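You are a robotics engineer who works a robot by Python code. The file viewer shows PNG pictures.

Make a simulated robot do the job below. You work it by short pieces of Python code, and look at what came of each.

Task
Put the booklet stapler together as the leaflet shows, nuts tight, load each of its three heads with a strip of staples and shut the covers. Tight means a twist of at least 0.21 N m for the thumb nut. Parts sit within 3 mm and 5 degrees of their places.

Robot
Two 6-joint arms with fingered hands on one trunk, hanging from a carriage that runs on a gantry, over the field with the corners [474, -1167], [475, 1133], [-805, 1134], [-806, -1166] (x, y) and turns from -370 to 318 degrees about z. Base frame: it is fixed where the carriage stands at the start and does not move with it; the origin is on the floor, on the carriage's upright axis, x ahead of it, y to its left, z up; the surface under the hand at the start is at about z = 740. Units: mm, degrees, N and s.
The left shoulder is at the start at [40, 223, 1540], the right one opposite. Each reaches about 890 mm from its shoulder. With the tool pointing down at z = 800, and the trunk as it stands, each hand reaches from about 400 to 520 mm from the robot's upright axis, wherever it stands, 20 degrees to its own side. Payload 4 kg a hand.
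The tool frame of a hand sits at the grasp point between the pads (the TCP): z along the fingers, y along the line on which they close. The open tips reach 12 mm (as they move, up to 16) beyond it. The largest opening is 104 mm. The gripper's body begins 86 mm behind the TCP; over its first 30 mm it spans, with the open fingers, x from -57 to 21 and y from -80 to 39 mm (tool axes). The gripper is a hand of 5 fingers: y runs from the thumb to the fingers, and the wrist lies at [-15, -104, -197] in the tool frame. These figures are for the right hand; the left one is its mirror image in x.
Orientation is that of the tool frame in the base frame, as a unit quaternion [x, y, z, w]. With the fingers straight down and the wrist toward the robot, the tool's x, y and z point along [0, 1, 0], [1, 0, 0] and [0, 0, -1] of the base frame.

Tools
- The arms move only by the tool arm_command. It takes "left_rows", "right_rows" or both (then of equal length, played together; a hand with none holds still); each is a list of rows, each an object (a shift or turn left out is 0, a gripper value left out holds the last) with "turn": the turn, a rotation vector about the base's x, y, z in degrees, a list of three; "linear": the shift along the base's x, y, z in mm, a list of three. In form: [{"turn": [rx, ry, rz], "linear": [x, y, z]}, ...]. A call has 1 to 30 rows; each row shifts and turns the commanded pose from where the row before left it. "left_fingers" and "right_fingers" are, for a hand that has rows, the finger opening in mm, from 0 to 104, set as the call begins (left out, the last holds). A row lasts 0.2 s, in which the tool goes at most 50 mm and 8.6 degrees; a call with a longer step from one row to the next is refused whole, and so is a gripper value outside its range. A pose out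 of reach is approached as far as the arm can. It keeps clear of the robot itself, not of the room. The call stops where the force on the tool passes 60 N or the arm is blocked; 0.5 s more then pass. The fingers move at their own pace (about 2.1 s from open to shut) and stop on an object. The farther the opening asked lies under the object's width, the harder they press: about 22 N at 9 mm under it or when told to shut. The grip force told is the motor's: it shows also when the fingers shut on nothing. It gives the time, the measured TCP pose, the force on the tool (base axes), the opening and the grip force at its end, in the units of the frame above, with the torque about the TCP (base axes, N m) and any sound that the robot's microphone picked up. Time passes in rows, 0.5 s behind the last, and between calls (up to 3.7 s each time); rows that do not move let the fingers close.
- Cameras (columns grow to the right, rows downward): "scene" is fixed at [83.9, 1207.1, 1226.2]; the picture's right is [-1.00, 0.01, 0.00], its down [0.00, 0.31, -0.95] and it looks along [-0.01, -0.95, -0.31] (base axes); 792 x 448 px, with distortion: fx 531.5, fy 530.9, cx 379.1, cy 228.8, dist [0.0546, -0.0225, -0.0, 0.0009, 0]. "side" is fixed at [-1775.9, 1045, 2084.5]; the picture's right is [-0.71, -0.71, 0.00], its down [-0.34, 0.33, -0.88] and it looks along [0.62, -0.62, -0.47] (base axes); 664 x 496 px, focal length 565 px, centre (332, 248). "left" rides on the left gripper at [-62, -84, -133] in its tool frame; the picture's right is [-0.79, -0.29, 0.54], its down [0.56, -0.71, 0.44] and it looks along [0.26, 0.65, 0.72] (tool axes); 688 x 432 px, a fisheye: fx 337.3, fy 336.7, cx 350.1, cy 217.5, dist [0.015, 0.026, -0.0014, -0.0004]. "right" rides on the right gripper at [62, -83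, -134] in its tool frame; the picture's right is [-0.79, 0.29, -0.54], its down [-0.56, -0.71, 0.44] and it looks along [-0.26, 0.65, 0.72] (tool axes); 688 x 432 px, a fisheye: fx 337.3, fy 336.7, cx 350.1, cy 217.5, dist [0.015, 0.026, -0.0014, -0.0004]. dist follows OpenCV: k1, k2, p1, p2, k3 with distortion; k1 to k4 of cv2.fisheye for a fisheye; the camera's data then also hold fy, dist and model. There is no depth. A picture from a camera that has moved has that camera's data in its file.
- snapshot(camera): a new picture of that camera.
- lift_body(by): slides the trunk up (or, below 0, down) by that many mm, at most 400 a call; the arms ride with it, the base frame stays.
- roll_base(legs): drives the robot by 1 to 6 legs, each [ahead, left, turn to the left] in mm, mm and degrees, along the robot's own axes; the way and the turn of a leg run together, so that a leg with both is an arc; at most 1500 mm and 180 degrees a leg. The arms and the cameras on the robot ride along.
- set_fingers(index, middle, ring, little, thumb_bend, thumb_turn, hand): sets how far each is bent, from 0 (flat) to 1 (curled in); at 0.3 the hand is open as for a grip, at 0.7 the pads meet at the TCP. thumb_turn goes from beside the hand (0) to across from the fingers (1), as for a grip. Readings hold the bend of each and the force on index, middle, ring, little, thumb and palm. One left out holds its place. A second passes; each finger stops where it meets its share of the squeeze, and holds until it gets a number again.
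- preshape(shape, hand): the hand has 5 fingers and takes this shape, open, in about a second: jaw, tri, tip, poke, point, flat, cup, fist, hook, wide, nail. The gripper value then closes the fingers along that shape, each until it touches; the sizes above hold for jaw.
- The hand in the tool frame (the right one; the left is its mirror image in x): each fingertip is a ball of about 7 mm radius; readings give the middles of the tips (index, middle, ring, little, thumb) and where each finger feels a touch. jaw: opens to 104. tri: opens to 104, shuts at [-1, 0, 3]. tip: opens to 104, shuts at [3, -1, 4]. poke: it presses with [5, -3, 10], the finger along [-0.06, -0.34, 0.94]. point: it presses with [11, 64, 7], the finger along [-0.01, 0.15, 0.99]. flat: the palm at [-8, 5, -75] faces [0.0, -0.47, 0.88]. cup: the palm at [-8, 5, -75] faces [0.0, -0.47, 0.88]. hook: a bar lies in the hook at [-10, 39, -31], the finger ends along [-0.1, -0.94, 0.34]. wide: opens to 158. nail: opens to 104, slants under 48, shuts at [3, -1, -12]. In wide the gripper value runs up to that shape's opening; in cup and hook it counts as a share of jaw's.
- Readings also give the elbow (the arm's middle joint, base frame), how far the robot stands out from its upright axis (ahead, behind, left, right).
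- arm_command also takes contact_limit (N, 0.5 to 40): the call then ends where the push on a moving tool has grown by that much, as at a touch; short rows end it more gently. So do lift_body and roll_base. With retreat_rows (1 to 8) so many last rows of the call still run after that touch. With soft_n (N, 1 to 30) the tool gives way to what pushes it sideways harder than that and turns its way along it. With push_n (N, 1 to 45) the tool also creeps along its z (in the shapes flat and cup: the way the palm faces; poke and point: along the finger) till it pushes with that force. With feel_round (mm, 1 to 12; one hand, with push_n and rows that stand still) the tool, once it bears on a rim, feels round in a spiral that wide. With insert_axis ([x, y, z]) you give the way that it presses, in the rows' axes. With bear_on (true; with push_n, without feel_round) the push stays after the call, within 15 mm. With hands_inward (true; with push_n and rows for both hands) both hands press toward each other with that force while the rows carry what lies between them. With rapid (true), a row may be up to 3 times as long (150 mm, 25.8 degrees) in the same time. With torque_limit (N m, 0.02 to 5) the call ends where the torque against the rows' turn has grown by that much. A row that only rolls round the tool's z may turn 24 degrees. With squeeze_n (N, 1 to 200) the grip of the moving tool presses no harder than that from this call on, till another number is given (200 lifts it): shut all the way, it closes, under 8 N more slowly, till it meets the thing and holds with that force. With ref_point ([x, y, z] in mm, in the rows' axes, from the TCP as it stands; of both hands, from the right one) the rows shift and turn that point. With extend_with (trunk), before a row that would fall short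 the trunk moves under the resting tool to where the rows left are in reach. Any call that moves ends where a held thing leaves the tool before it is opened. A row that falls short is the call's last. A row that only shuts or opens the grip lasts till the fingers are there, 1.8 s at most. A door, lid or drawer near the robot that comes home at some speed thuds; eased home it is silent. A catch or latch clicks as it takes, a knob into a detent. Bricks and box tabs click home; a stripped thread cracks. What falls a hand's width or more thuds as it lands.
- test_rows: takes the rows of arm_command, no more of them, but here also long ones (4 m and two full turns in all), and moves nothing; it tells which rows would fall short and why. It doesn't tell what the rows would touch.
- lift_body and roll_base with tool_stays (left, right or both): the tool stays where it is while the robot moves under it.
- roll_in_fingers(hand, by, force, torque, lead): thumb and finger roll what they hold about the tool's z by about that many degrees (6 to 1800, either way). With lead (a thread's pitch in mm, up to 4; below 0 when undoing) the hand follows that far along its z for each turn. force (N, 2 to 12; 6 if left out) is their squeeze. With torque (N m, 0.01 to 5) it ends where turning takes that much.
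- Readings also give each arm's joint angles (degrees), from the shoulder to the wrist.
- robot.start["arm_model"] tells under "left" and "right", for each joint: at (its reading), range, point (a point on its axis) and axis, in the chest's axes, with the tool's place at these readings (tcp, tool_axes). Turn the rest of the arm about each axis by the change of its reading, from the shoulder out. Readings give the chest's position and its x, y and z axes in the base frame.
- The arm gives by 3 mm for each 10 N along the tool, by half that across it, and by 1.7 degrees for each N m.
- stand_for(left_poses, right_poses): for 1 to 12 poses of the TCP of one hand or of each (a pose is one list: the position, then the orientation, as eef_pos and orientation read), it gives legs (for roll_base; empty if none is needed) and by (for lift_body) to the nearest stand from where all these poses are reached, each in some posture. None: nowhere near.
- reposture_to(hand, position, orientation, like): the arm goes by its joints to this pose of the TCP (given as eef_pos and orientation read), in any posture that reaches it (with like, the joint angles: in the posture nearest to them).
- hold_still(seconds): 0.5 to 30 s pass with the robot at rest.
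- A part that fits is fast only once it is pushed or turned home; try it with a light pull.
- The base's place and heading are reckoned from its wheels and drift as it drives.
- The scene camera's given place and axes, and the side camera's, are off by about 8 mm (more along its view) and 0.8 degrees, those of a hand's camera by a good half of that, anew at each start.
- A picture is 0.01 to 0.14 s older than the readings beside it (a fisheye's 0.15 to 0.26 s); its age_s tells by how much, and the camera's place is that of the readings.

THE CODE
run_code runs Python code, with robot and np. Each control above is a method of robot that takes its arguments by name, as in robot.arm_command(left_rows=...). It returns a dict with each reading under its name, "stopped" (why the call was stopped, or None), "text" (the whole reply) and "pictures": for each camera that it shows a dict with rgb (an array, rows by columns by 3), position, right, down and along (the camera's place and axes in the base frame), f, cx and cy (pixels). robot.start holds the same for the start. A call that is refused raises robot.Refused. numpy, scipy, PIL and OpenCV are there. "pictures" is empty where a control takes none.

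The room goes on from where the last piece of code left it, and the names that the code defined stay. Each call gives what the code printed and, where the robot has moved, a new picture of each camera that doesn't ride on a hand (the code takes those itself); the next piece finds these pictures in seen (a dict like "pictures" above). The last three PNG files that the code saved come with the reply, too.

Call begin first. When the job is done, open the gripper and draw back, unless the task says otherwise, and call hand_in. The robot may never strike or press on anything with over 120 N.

Request:
begin()

```text
The code runs in /workdir/runs/start0.
clock: 0.0
left_eef_pos: [526.4, 347.1, 955.1]
left_orientation: [0.707, 0.707, 0.0, 0.0]
left_force: [-1.0, 0.8, -0.1]
left_ft_torque: [0.03, -0.03, 0.0]
left_finger_gap: 103.5
left_gripper_force: 0.1
left_shape: jaw
left_bend: [0.3, 0.3, 0.3, 0.3, 0.3, 0.98]
left_finger forces: [0.0, 0.0, 0.0, 0.0, 0.0, 0.0]
left_fingertips: [[-10.7, 58.8, 3.1], [9.6, 59.0, 4.2], [31.1, 58.1, 0.0], [55.2, 55.3, -18.4], [-0.2, -59.2, 2.4]]
left_joint angles: [8.3, 10.0, 0.0, 77.1, 11.7, -48.6, -3.0]
left_elbow: [120.5, 285.2, 1209.2]
right_eef_pos: [418.6, -452.4, 997.7]
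right_orientation: [0.707, 0.707, 0.0, 0.0]
right_force: [0.3, -0.1, -0.3]
right_ft_torque: [0.01, 0.01, 0.02]
right_finger_gap: 103.6
right_gripper_force: 0.0
right_shape: jaw
right_bend: [0.3, 0.3, 0.3, 0.3, 0.3, 0.98]
right_finger forces: [0.1, 0.0, 0.1, 0.0, 0.1, 0.0]
right_fingertips: [[10.5, 58.4, 2.7], [-9.9, 58.5, 4.5], [-30.8, 58.8, -0.6], [-55.1, 54.1, -17.6], [-0.8, -58.9, 2.5]]
right_joint angles: [-12.8, 33.1, 0.0, 97.4, 29.1, -46.5, 5.6]
right_elbow: [7.7, -409.7, 1253.1]
trunk travel left (down, up): [-713.0, 87.0]
robot x, y, heading: [-1.1, -1.7, -0.2]
stands out: [602.0, 94.0, 410.0, 515.0]
chest position: [0.3, -0.8, 1539.7]
chest axes: [[1.0, 0.0, 0.0], [0.0, 1.0, 0.0], [0.0, 0.0, 1.0]]
at 0 s; pictures: scene, side
```

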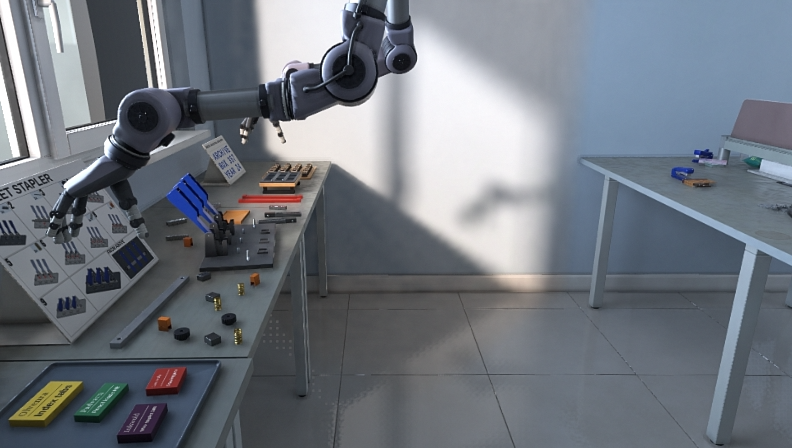

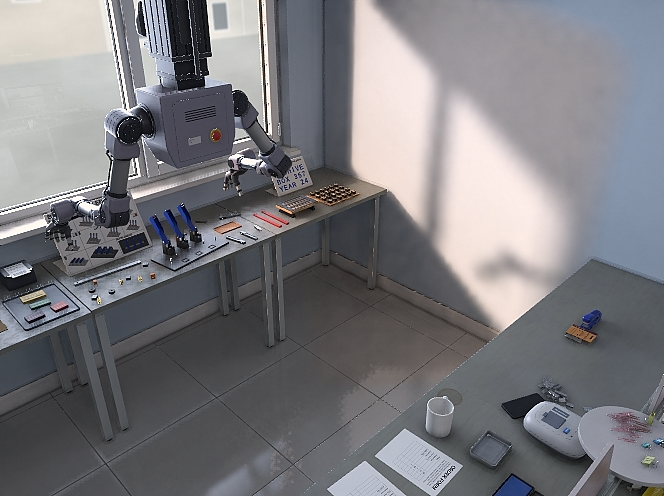

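```python
import numpy as np, cv2, json
from PIL import Image
print(robot.start.keys())
print(json.dumps(robot.start['arm_model'],default=str))
def save(p,name,s=1,crop=None):
    im=p['rgb'] if isinstance(p,dict) else p
    if crop: im=im[crop[1]:crop[3],crop[0]:crop[2]]
    if s!=1: im=cv2.resize(im,None,fx=s,fy=s,interpolation=cv2.INTER_CUBIC)
    Image.fromarray(im).save(name)
for c in ['left','right']:
    r=robot.snapshot(camera=c)
    print(r.keys()); 
    p=r['pictures'][c]
    print({k:v for k,v in p.items() if k!='rgb'})
    save(p,c+'.png',2)
print(r['text'])
save(robot.start['pictures']['scene'],'sc.png',3,(0,130,400,448))
```

```text
dict_keys(['stopped', 'text', 'clock', 'left_eef_pos', 'left_orientation', 'left_force', 'left_ft_torque', 'left_finger_gap', 'left_gripper_force', 'left_shape', 'left_bend', 'left_finger forces', 'left_fingertips', 'left_joint angles', 'left_elbow', 'right_eef_pos', 'right_orientation', 'right_force', 'right_ft_torque', 'right_finger_gap', 'right_gripper_force', 'right_shape', 'right_bend', 'right_finger forces', 'right_fingertips', 'right_joint angles', 'right_elbow', 'trunk travel left (down, up)', 'robot x, y, heading', 'stands out', 'chest position', 'chest axes', 'pictures', 'arm_model'])
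{"left": {"at": [8.32, 9.97, 0.0, 77.05, 11.68, -48.6, -2.96], "range": [[-66.0, 170.0], [-23.0, 147.0], [0.0, 0.0], [2.0, 144.0], [-164.0, 164.0], [-115.0, 115.0], [-172.0, 172.0]], "point": [[40.0, 152.4, 0.0], [40.0, 223.0, 0.0], [54.7, 240.9, -100.6], [119.0, 282.6, -331.0], [215.0, 291.5, -368.3], [421.6, 362.1, -386.5], [454.7, 362.1, -430.5]], "axis": [[0.0, -1.0, 0.0], [0.9895, 0.0, 0.1447], [0.0, 0.0, 0.0], [0.0251, -0.9849, -0.1713], [-0.9962, -0.0388, 0.0774], [0.0413, -0.9987, 0.0311], [-0.6019, 0.0, 0.7986]], "slides": [false, false, false, false, false, false, false], "tcp": [526.1, 347.1, -583.8], "tool_axes": [[-0.0001, 1.0, -0.0001], [1.0, 0.0001, 0.0], [0.0, -0.0001, -1.0]]}, "right": {"at": [-12.83, 33.12, 0.0, 97.39, 29.06, -46.5, 5.56], "range": [[-66.0, 170.0], [-23.0, 147.0], [0.0, 0.0], [2.0, 144.0], [-164.0, 164.0], [-115.0, 115.0], [-172.0, 172.0]], "point": [[40.0, -152.3, 0.0], [40.0, -223.0, 0.0], [20.8, -279.4, -84.3], [5.5, -411.0, -287.7], [101.7, -420.5, -324.5], [314.6, -468.0, -345.0], [347.7, -468.0, -389.0]], "axis": [[0.0, -1.0, 0.0], [-0.975, 0.0, 0.2221], [0.0, 0.0, 0.0], [0.1213, -0.8376, 0.5327], [0.9909, 0.0703, -0.1152], [0.0774, -0.9953, 0.0583], [0.6019, 0.0, -0.7986]], "slides": [false, false, false, false, false, false, false], "tcp": [419.1, -453.0, -542.3], "tool_axes": [[0.0, 1.0, 0.0], [1.0, 0.0, 0.0001], [0.0001, 0.0, -1.0]]}}
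dict_keys(['stopped', 'text', 'taken', 'pictures'])
{'position': array([ 441.4,  286.5, 1087.6]), 'right': array([-0.2897, -0.7883, -0.5427]), 'down': array([-0.7064,  0.5588, -0.4345]), 'along': array([ 0.6458,  0.2576, -0.7188]), 'f': 337.3, 'cx': 350.1, 'cy': 217.5, 'fy': 336.7, 'dist': array([ 0.015 ,  0.026 , -0.0014, -0.0004]), 'model': 'fisheye', 'age_s': 0.256}
dict_keys(['stopped', 'text', 'taken', 'pictures'])
{'position': array([ 334.9, -392.1, 1132. ]), 'right': array([ 0.2868, -0.7888,  0.5437]), 'down': array([-0.7063, -0.5575, -0.4363]), 'along': array([ 0.6473, -0.2589, -0.717 ]), 'f': 337.3, 'cx': 350.1, 'cy': 217.5, 'fy': 336.7, 'dist': array([ 0.015 ,  0.026 , -0.0014, -0.0004]), 'model': 'fisheye', 'age_s': 0.163}
taken
at 0 s; pictures: left.png, right.png, sc.png
```

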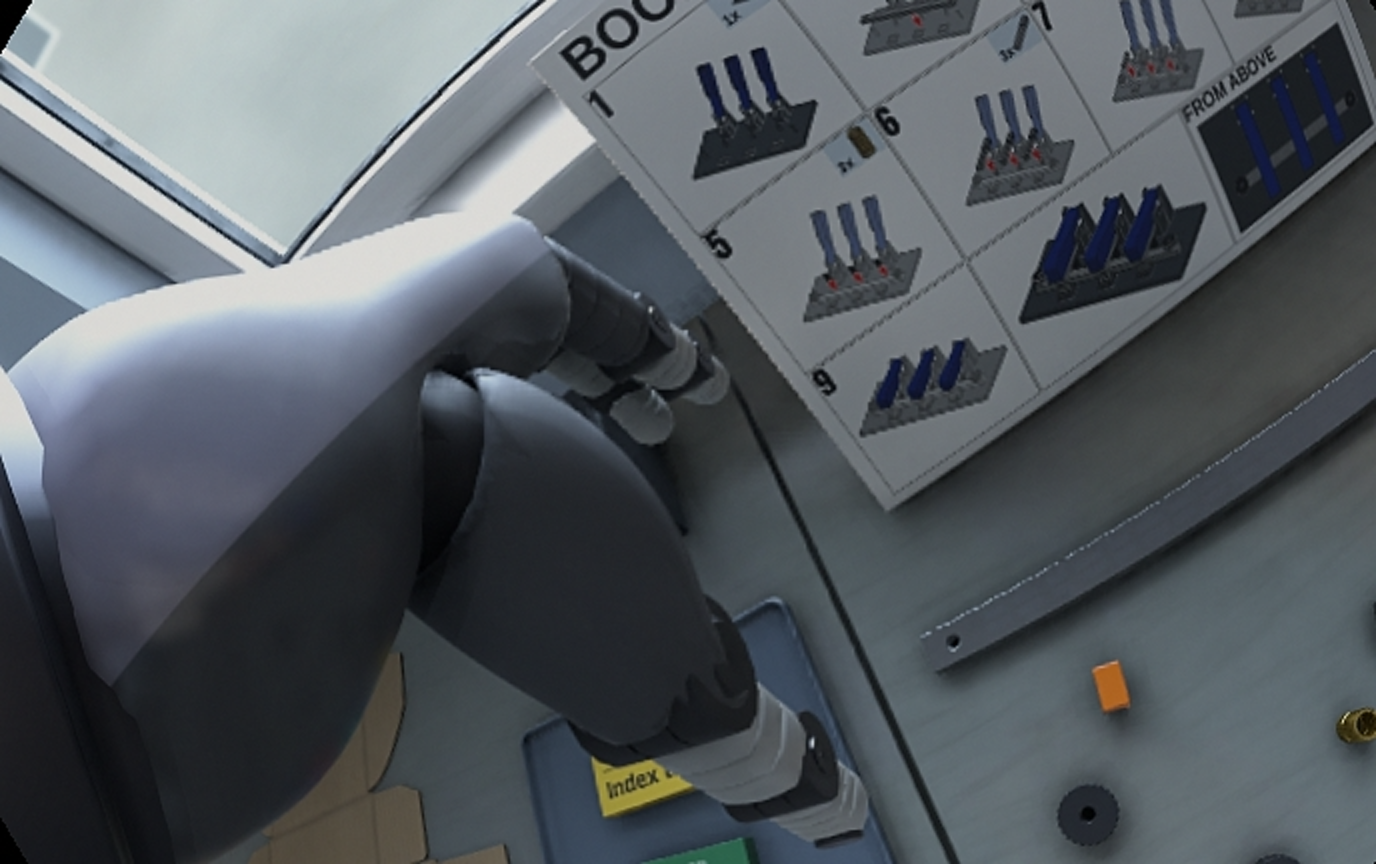

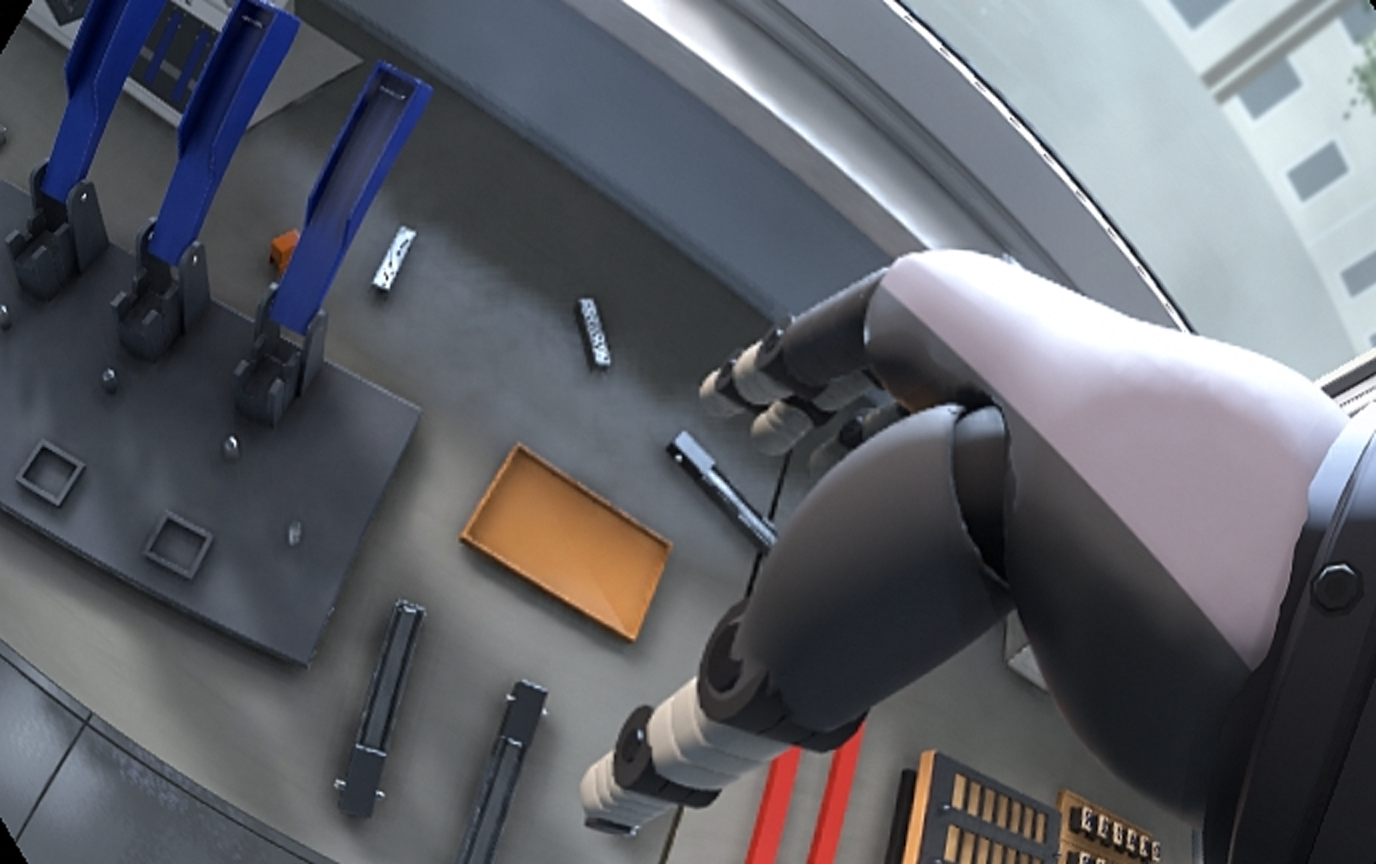

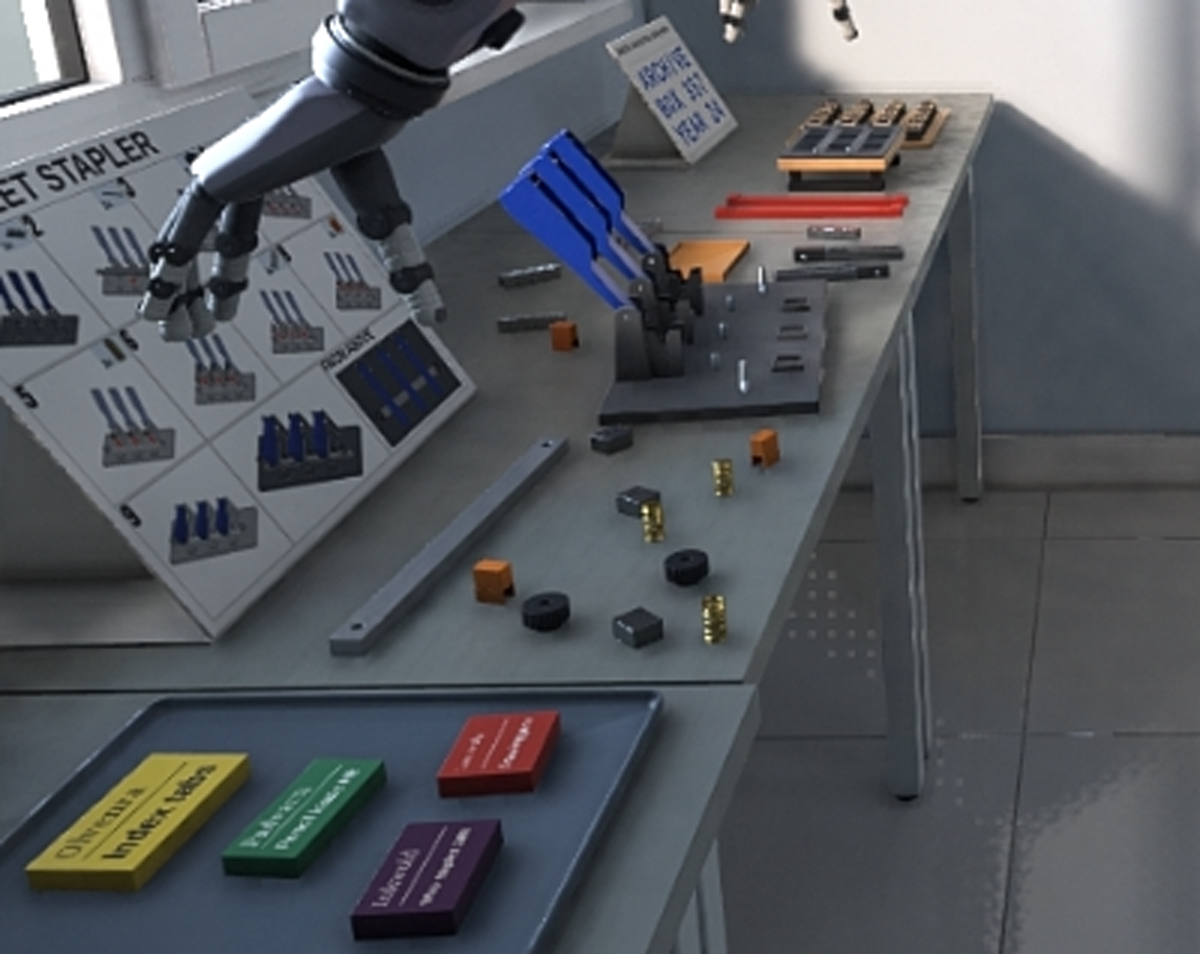

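```python
from scipy.spatial.transform import Rotation as Rot
np.set_printoptions(precision=2,suppress=True,linewidth=150)
S={'r':robot.start}
def upd(r):
    if 'left_eef_pos' in r: S['r']=r
    return r
def pos(h): return np.array(S['r'][h+'_eef_pos'],float)
def rot(h): return Rot.from_quat(S['r'][h+'_orientation'])
def snap(c):
    return robot.snapshot(camera=c)['pictures'][c]
def camR(p): return np.array([p['right'],p['down'],p['along']]).T
def Kof(p): return np.array([[p['f'],0,p['cx']],[0,p.get('fy',p['f']),p['cy']],[0,0,1.]])
def proj(p,P):
    P=np.atleast_2d(np.array(P,float))
    c=(P-np.array(p['position']))@camR(p)
    if p.get('model')=='fisheye':
        r=np.hypot(c[:,0],c[:,1]); th=np.arctan2(r,c[:,2]); k=p['dist']
        td=th*(1+k[0]*th**2+k[1]*th**4+k[2]*th**6+k[3]*th**8)
        s=td/np.maximum(r,1e-9)
        return np.stack([p['f']*c[:,0]*s+p['cx'],p['fy']*c[:,1]*s+p['cy']],1)
    x=c[:,0]/c[:,2]; y=c[:,1]/c[:,2]
    if p.get('dist') is not None:
        k1,k2,p1,p2,k3=p['dist']; r2=x*x+y*y; f=1+k1*r2+k2*r2**2+k3*r2**3
        x,y=x*f+2*p1*x*y+p2*(r2+2*x*x), y*f+p1*(r2+2*y*y)+2*p2*x*y
    return np.stack([p['f']*x+p['cx'],p.get('fy',p['f'])*y+p['cy']],1)
def ray(p,uv):
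    u,v=uv
    if p.get('model')=='fisheye':
        x=(u-p['cx'])/p['f']; y=(v-p['cy'])/p['fy']; td=np.hypot(x,y); k=p['dist']; th=td
        for i in range(20): th=td/(1+k[0]*th**2+k[1]*th**4+k[2]*th**6+k[3]*th**8)
        d=np.array([np.sin(th)*x/max(td,1e-9),np.sin(th)*y/max(td,1e-9),np.cos(th)])
    else:
        D=np.array(p['dist'],float) if p.get('dist') is not None else np.zeros(5)
        x,y=cv2.undistortPoints(np.array([[[u,v]]],float),Kof(p),D)[0,0]
        d=np.array([x,y,1]);d/=np.linalg.norm(d)
    return camR(p)@d
def onz(p,uv,z):
    d=ray(p,uv);o=np.array(p['position']);return o+d*(z-o[2])/d[2]
def tri(obs):
    A=np.zeros((3,3));b=np.zeros(3)
    for p,uv in obs:
        d=ray(p,uv);M=np.eye(3)-np.outer(d,d);A+=M;b+=M@np.array(p['position'])
    X=np.linalg.solve(A,b)
    return X,[proj(p,X)[0]-np.array(uv) for p,uv in obs]
def gam(im,g=0.7): return (255*(im/255.)**g).astype(np.uint8)
def ortho(p,xr,yr,z,s=3,grid=20,g=0.75):
    # up = +x, left = +y
    H=int((xr[1]-xr[0])*s);W=int((yr[1]-yr[0])*s)
    X,Y=np.meshgrid(xr[1]-(np.arange(H)+.5)/s,yr[1]-(np.arange(W)+.5)/s,indexing='ij')
    uv=proj(p,np.stack([X.ravel(),Y.ravel(),np.full(X.size,z)],1)).reshape(H,W,2).astype(np.float32)
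    im=gam(cv2.remap(p['rgb'],uv[...,0],uv[...,1],cv2.INTER_CUBIC),g).copy()
    if grid:
        ov=im.copy()
        for x in np.arange(np.ceil(xr[0]/grid)*grid,xr[1],grid):
            v=int((xr[1]-x)*s);cv2.line(ov,(0,v),(W,v),(0,255,0),1)
        for y in np.arange(np.ceil(yr[0]/grid)*grid,yr[1],grid):
            u=int((yr[1]-y)*s);cv2.line(ov,(u,0),(u,H),(0,255,0),1)
        im=cv2.addWeighted(im,.8,ov,.2,0)
        for x in np.arange(np.ceil(xr[0]/grid)*grid,xr[1],grid):
            v=int((xr[1]-x)*s);cv2.putText(im,'%d'%x,(2,v+4),0,0.4,(255,255,0),1)
        for y in np.arange(np.ceil(yr[0]/grid)*grid,yr[1],grid):
            u=int((yr[1]-y)*s);cv2.putText(im,'%d'%y,(u-14,12),0,0.4,(255,255,0),1)
    return im
def view(p,T,fov=40,size=(1000,800),up=(0,0,1),g=0.75):
    o=np.array(p['position']);a=np.array(T,float)-o;a/=np.linalg.norm(a)
    r=np.cross(a,up);r/=np.linalg.norm(r);d=np.cross(a,r)
    W,H=size;f=W/2/np.tan(np.radians(fov/2))
    U,V=np.meshgrid(np.arange(W)-W/2,np.arange(H)-H/2)
    P=o+100*(a+U.reshape(-1,1)/f*r+V.reshape(-1,1)/f*d)
    uv=proj(p,P).reshape(H,W,2).astype(np.float32)
    im=gam(cv2.remap(p['rgb'],uv[...,0],uv[...,1],cv2.INTER_CUBIC),g)
    return dict(rgb=im,position=o,right=r,down=d,along=a,f=f,cx=W/2,cy=H/2)
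pl=snap('left');pr=snap('right')
save(ortho(pl,(280,760),(-50,500),740,2,50),'a.png')
save(ortho(pr,(280,760),(-600,0),740,2,50),'b.png')
save(ortho(robot.start['pictures']['scene'],(250,800),(-600,500),740,1.3,50),'c.png')
```

```text
at 0 s; pictures: a.png, b.png, c.png
```

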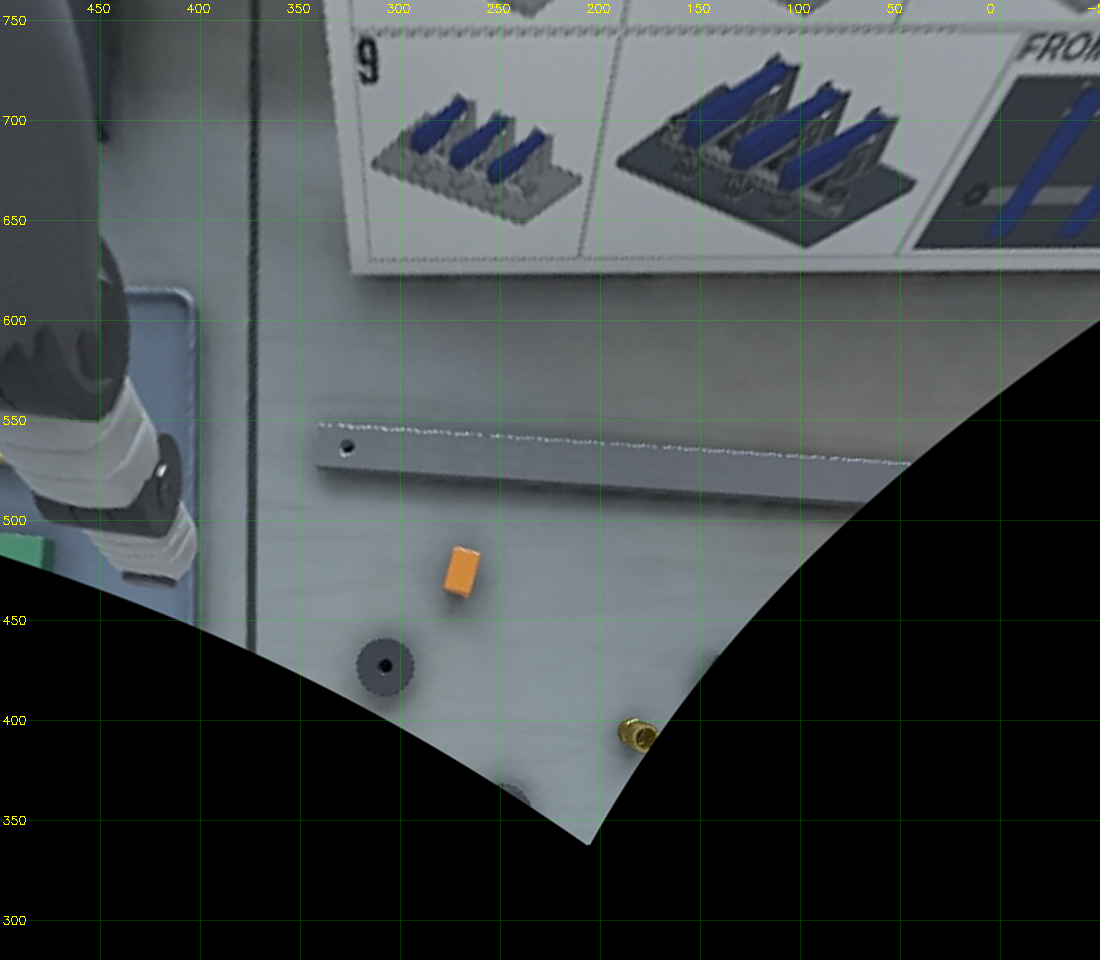

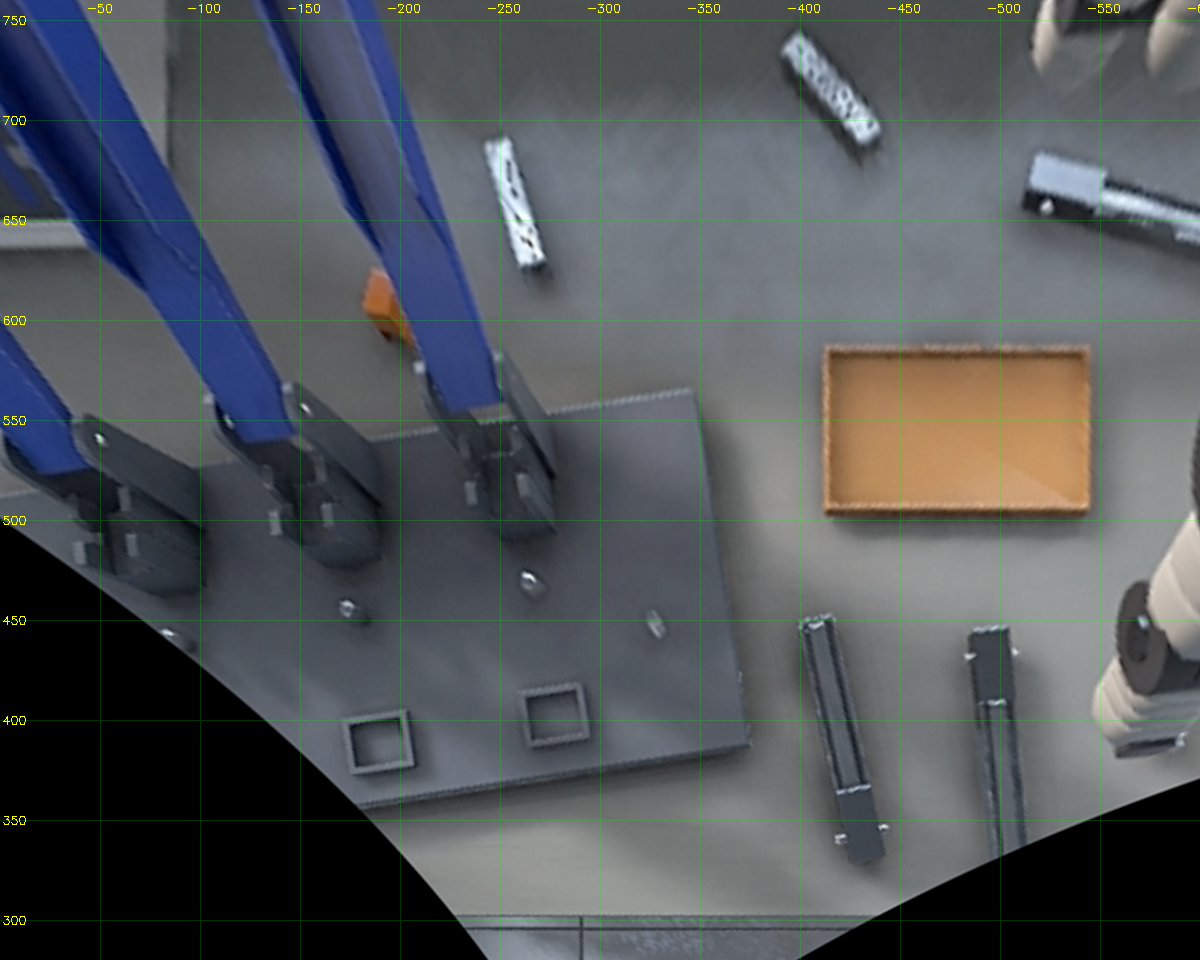

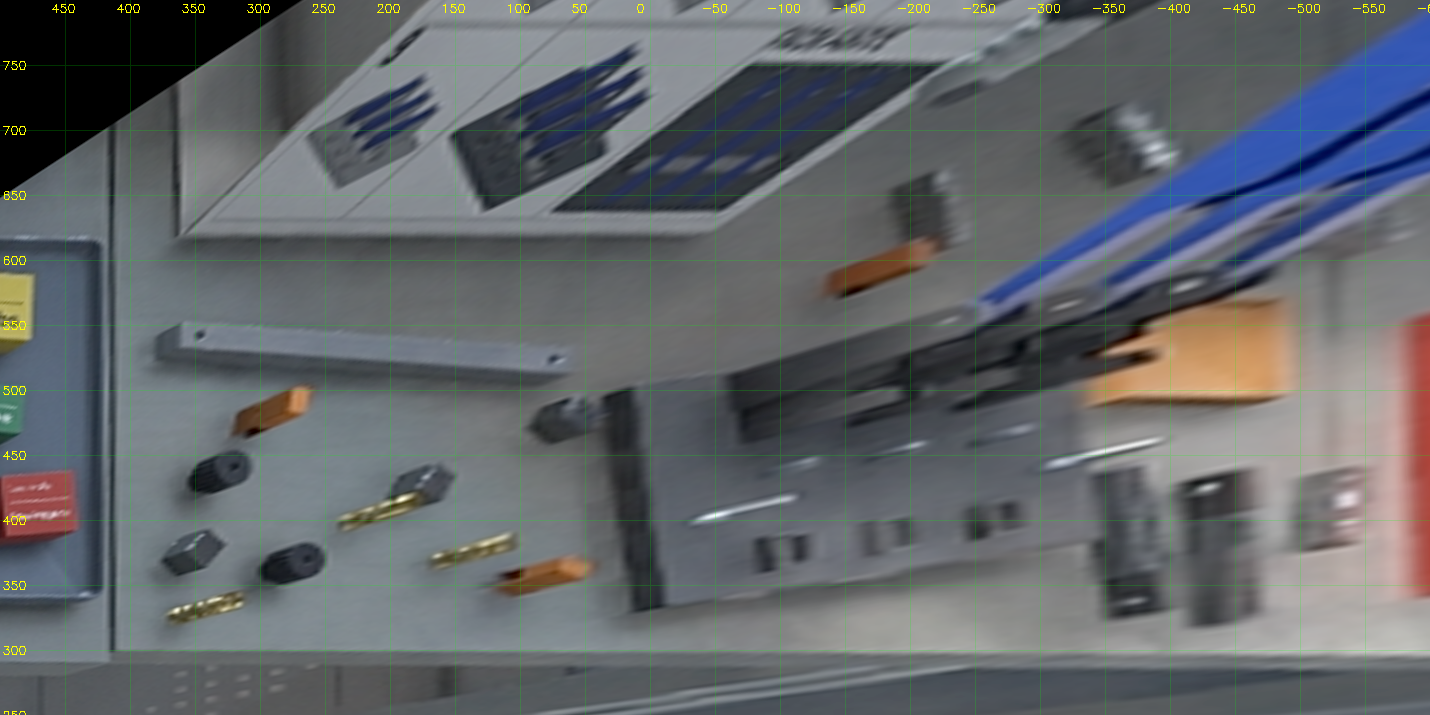

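```python
R0=Rot.from_quat([0.70710678,0.70710678,0,0])
def Rz(a): return Rot.from_euler('z',a,degrees=True)
def Ry(a): return Rot.from_euler('y',a,degrees=True)
def Rx(a): return Rot.from_euler('x',a,degrees=True)
def mkrows(p0,r0,p1,r1,step=40,astep=7.5,n=None):
    dp=np.array(p1,float)-p0; dr=(r1*r0.inv()).as_rotvec(degrees=True)
    if n is None: n=int(max(1,np.ceil(np.linalg.norm(dp)/step),np.ceil(np.linalg.norm(dr)/astep)))
    return [{'linear':(dp/n).tolist(),'turn':(dr/n).tolist()} for i in range(n)]
def st(h,r=None):
    r=r or S['r']
    e=(rot(h)*R0.inv()).as_euler('xyz',degrees=True)
    print(h,'pos',pos(h),'rpy',e,'F',r[h+'_force'],'T',r[h+'_ft_torque'],'gap',r[h+'_finger_gap'],'gf',r[h+'_gripper_force'],'ff',r[h+'_finger forces'],'stop',r['stopped'])
def cmd(h,rows,fingers=None,**kw):
    a={h+'_rows':rows}
    if fingers is not None: a[h+'_fingers']=fingers
    r=upd(robot.arm_command(**a,**kw)); return r
def test(h,p,r=None):
    rows=mkrows(pos(h),rot(h),p,r if r is not None else rot(h))
    print(robot.test_rows(**{h+'_rows':rows})['text'])
def go(h,p,r=None,step=40,astep=7.5,fingers=None,q=False,**kw):
    rows=mkrows(pos(h),rot(h),p,r if r is not None else rot(h),step,astep)
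    for i in range(0,len(rows),30):
        res=cmd(h,rows[i:i+30],fingers,**kw)
        if res['stopped']: break
    if not q: st(h)
    return res
print(onz(pl,(445,255),740))
d=ray(pl,(265,31));o=pl['position'];print(o+d*(325-o[1])/d[1])
test('left',[520,200,990],Rz(-20)*Ry(-15)*R0)
```

```text
[621.91 321.51 740.  ]
[ 782.17  325.   1002.85]
every row is in reach
left fingertips at the last pose, as now bent (base frame): [[569.0, 170.0, 1003.0], [578.0, 190.0, 1002.0], [584.0, 210.0, 1006.0], [584.0, 235.0, 1022.0], [467.0, 219.0, 974.0]]
at 0 s; pictures: scene, side
```

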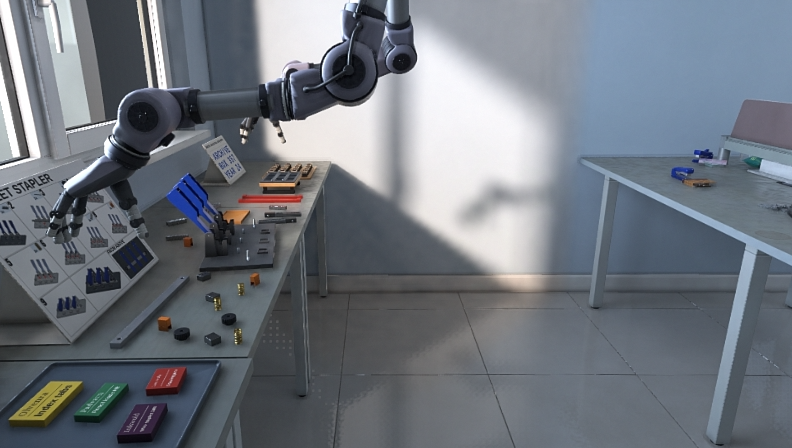

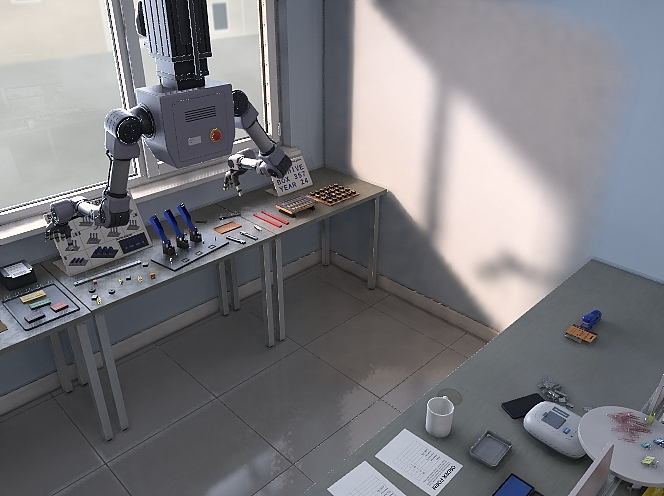

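```python
go('left',[560,230,990],Rz(-5)*Ry(-15)*R0)
robot.hold_still(seconds=0.5)
p=snap('left');save(p,'a.png',2)
LO=np.array([622,325,740.]);LV=np.array([160,0,263.]);LV/=np.linalg.norm(LV);LU=np.array([0,-1.,0])
def plane(p,O,U,V,ur,vr,s=3,g=0.8):
    W=int((ur[1]-ur[0])*s);H=int((vr[1]-vr[0])*s)
    A,B=np.meshgrid(ur[0]+(np.arange(W)+.5)/s,vr[1]-(np.arange(H)+.5)/s)
    uv=proj(p,np.array(O)+A.reshape(-1,1)*np.array(U)+B.reshape(-1,1)*np.array(V)).reshape(H,W,2).astype(np.float32)
    return gam(cv2.remap(p['rgb'],uv[...,0],uv[...,1],cv2.INTER_CUBIC),g)
save(plane(p,LO,LU,LV,(-10,430),(-10,320),3.3),'b.png')
```

```text
left pos [560.  228.5 991.6] rpy [  0.33 -14.95  -5.03] F [0.6, -0.4, 0.5] T [-0.02, 0.03, 0.0] gap 104.0 gf 0.1 ff [0.0, 0.0, 0.0, 0.1, 0.0, 0.0] stop None
at 2 s; pictures: scene, side, a.png, b.png
```

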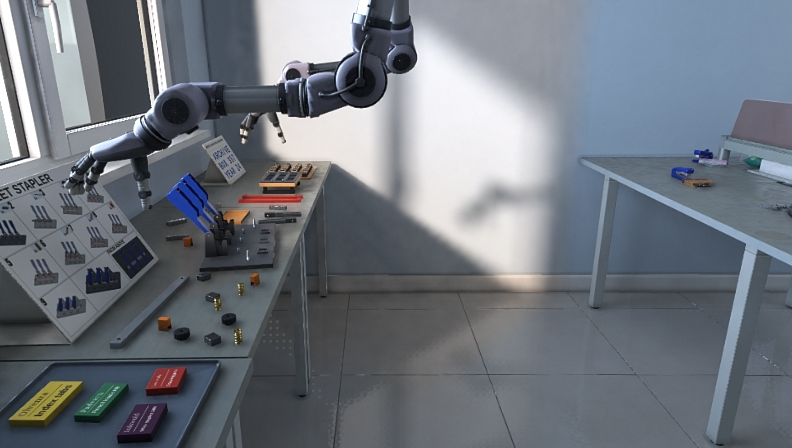

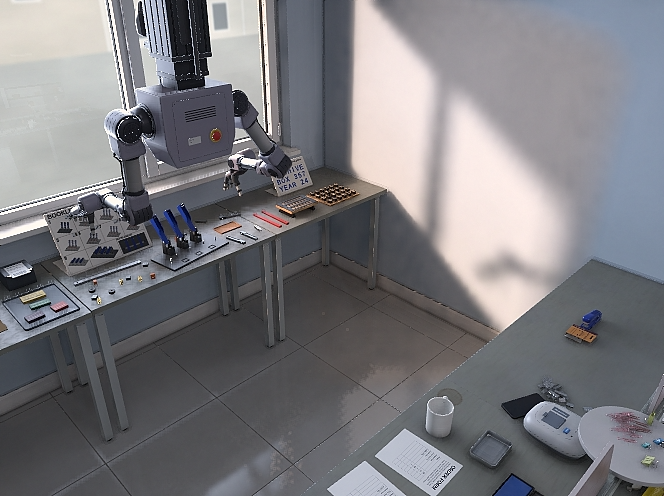

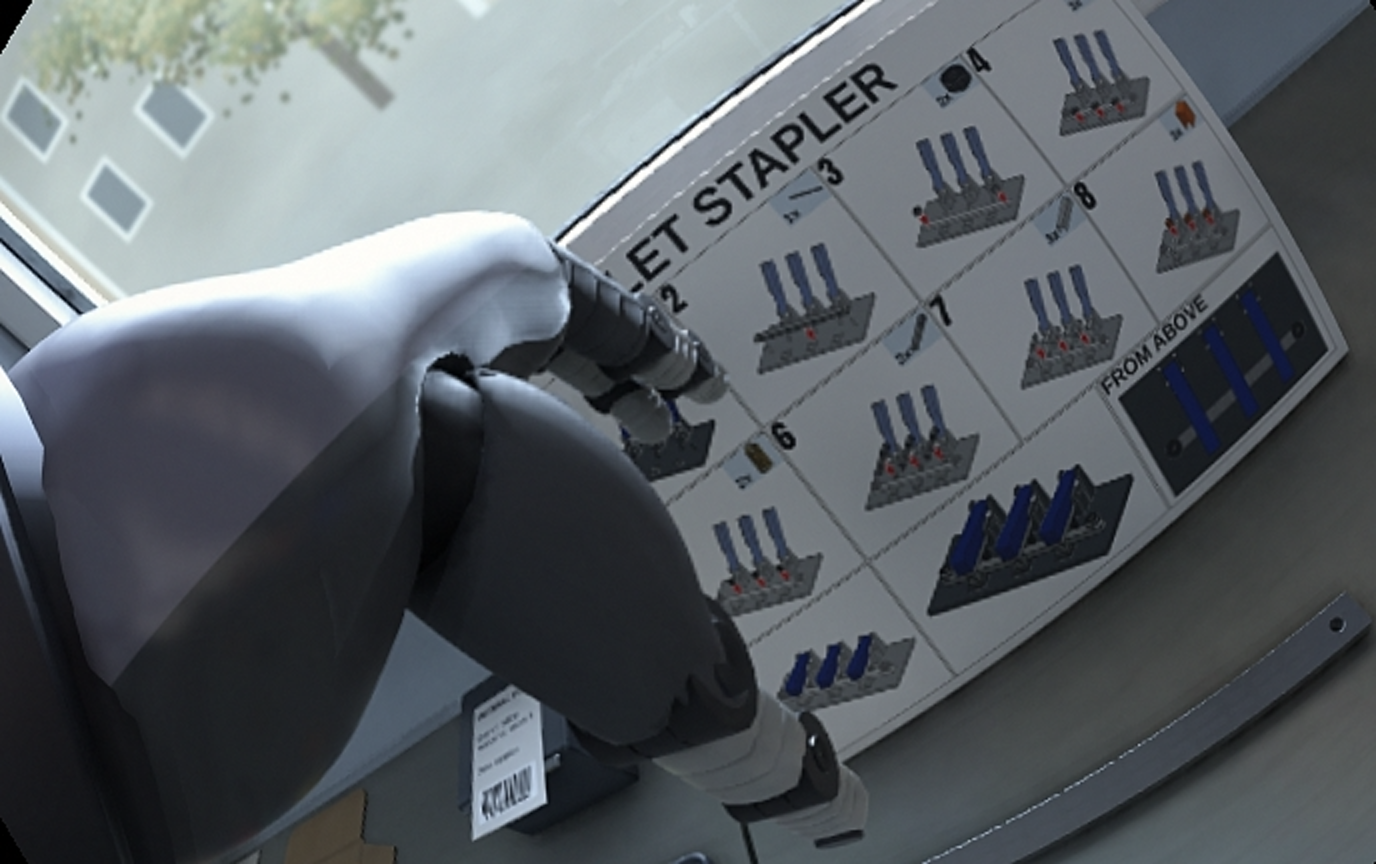

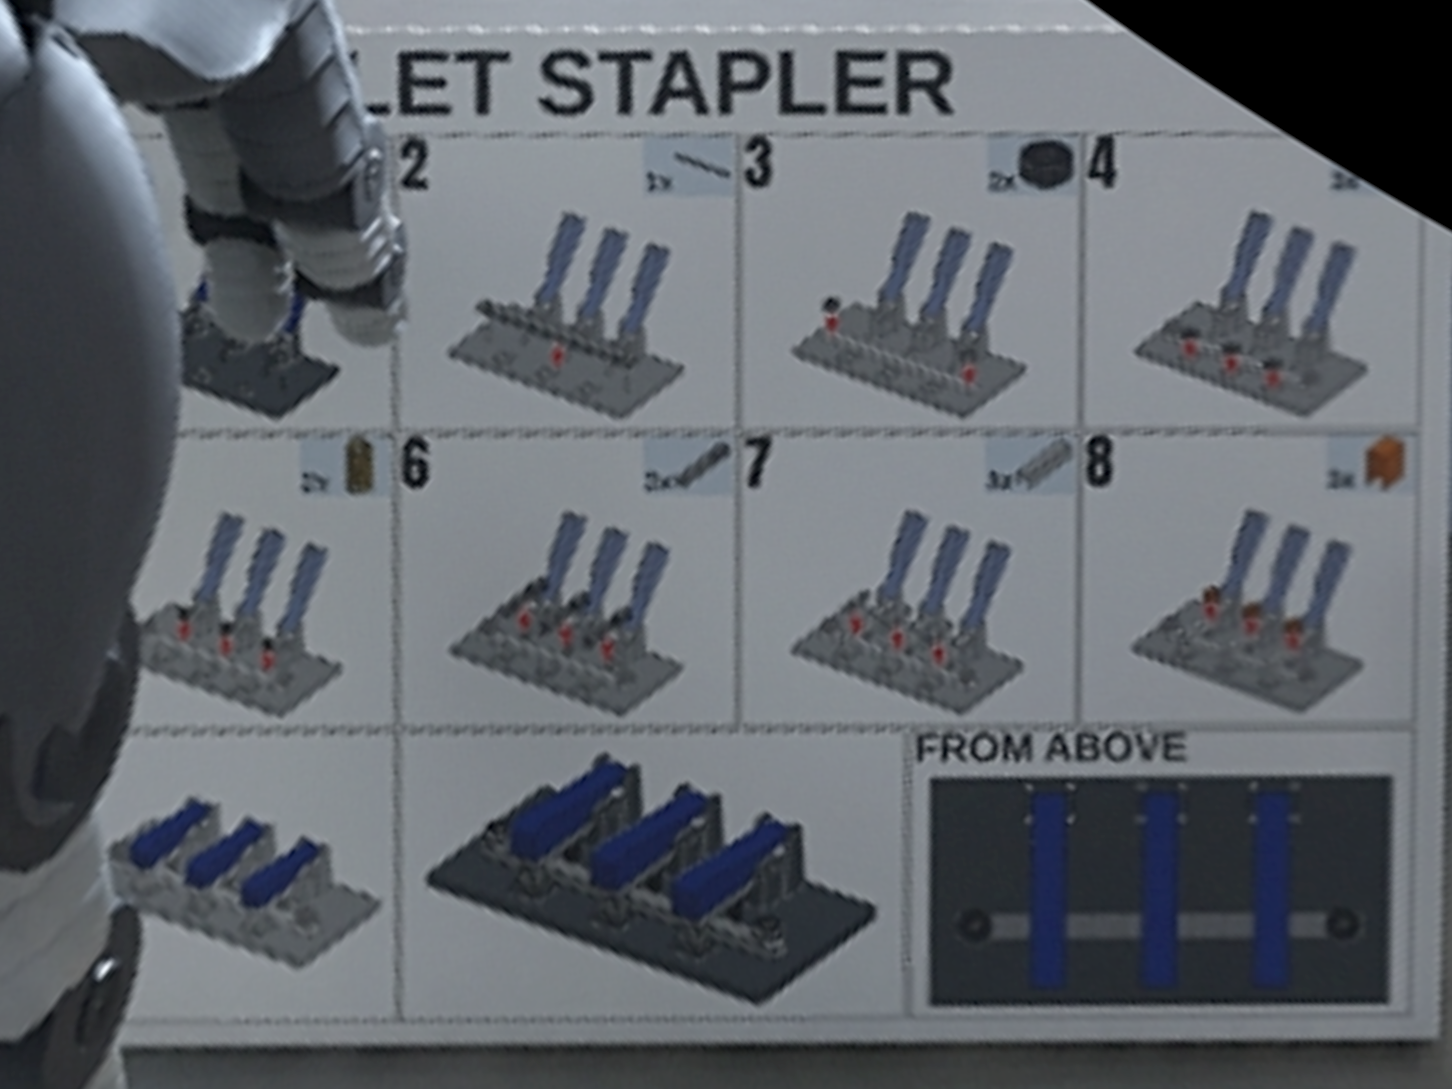

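```python
CAMT={'left':np.array([-62,-84,-133.]),'right':np.array([62,-83,-134.])}
for y in [300,200,120]:
    test('left',[600,y,880],Rz(25)*Ry(-10)*R0)
```

```text
every row is in reach
left fingertips at the last pose, as now bent (base frame): [[657.0, 316.0, 887.0], [649.0, 335.0, 886.0], [639.0, 354.0, 890.0], [623.0, 373.0, 906.0], [547.0, 277.0, 867.0]]
every row is in reach
left fingertips at the last pose, as now bent (base frame): [[657.0, 216.0, 887.0], [649.0, 235.0, 886.0], [639.0, 254.0, 890.0], [623.0, 273.0, 906.0], [547.0, 177.0, 867.0]]
left hand would fall short: row 3, 4, 5 (row 3: the arm would meet the robot's body; short by 16.0 mm and 3.0 degrees; another posture of the arm reaches the last pose; with extend_with the robot looks for a place from which the rows are in reach)
left fingertips at the last pose, as now bent (base frame): [[657.0, 136.0, 887.0], [649.0, 155.0, 886.0], [639.0, 174.0, 890.0], [623.0, 193.0, 906.0], [547.0, 97.0, 867.0]]
at 2 s; pictures: scene, side
```

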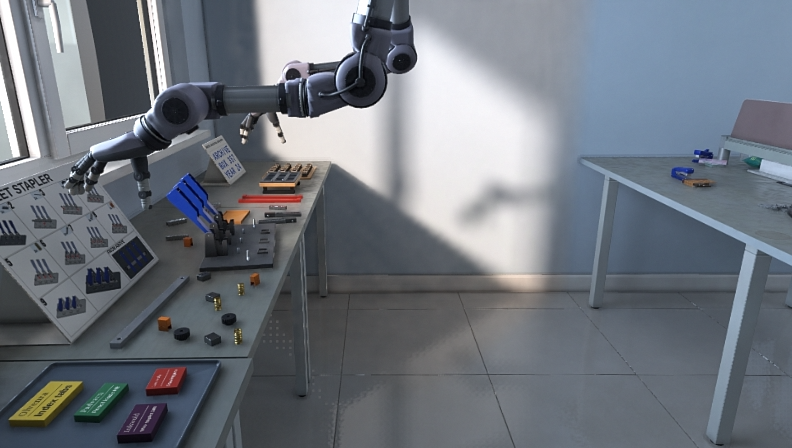

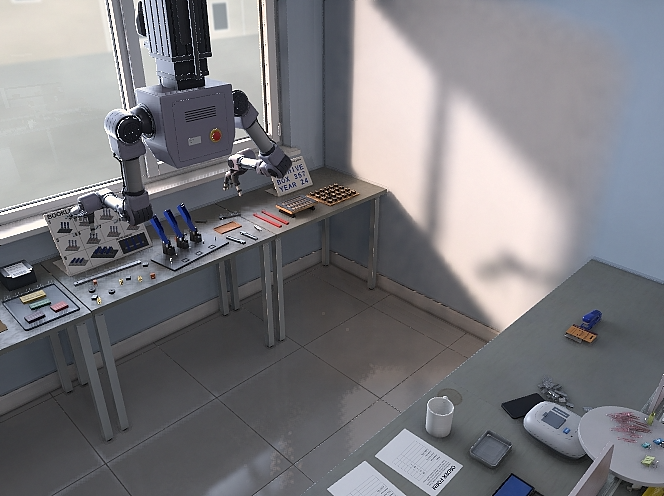

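```python
def look(h,w=0.5):
    upd(robot.hold_still(seconds=w)); p=snap(h); p['tcp']=pos(h); p['q']=rot(h).as_quat(); p['hand']=h; p['base']=S['r']['robot x, y, heading'];p['tips']=S['r'][h+'_fingertips']; return p
go('left',[600,300,880],Rz(25)*Ry(-10)*R0,contact_limit=None) if False else go('left',[600,300,880],Rz(25)*Ry(-10)*R0)
p1=look('left');save(plane(p1,LO,LU,LV,(0,240),(80,290),5.5),'a.png')
go('left',[610,200,890],Rz(15)*Ry(-12)*R0)
p2=look('left');save(plane(p2,LO,LU,LV,(190,430),(80,290),5.5),'b.png')
save(plane(p2,LO,LU,LV,(110,430),(0,120),4.5),'c.png')
```

```text
left pos [600.  301.  879.9] rpy [ -0.57 -10.02  25.06] F [-0.4, 0.4, 0.4] T [-0.02, -0.03, -0.05] gap 104.0 gf 0.0 ff [0.0, 0.0, 0.0, 0.0, 0.0, 0.1] stop None
left pos [609.8 200.3 890.3] rpy [  0.13 -12.06  15.02] F [0.7, -0.3, -0.1] T [0.0, 0.0, 0.02] gap 104.0 gf 0.1 ff [0.0, 0.1, 0.0, 0.0, 0.1, 0.0] stop None
at 5 s; pictures: scene, side, a.png, b.png, c.png
```

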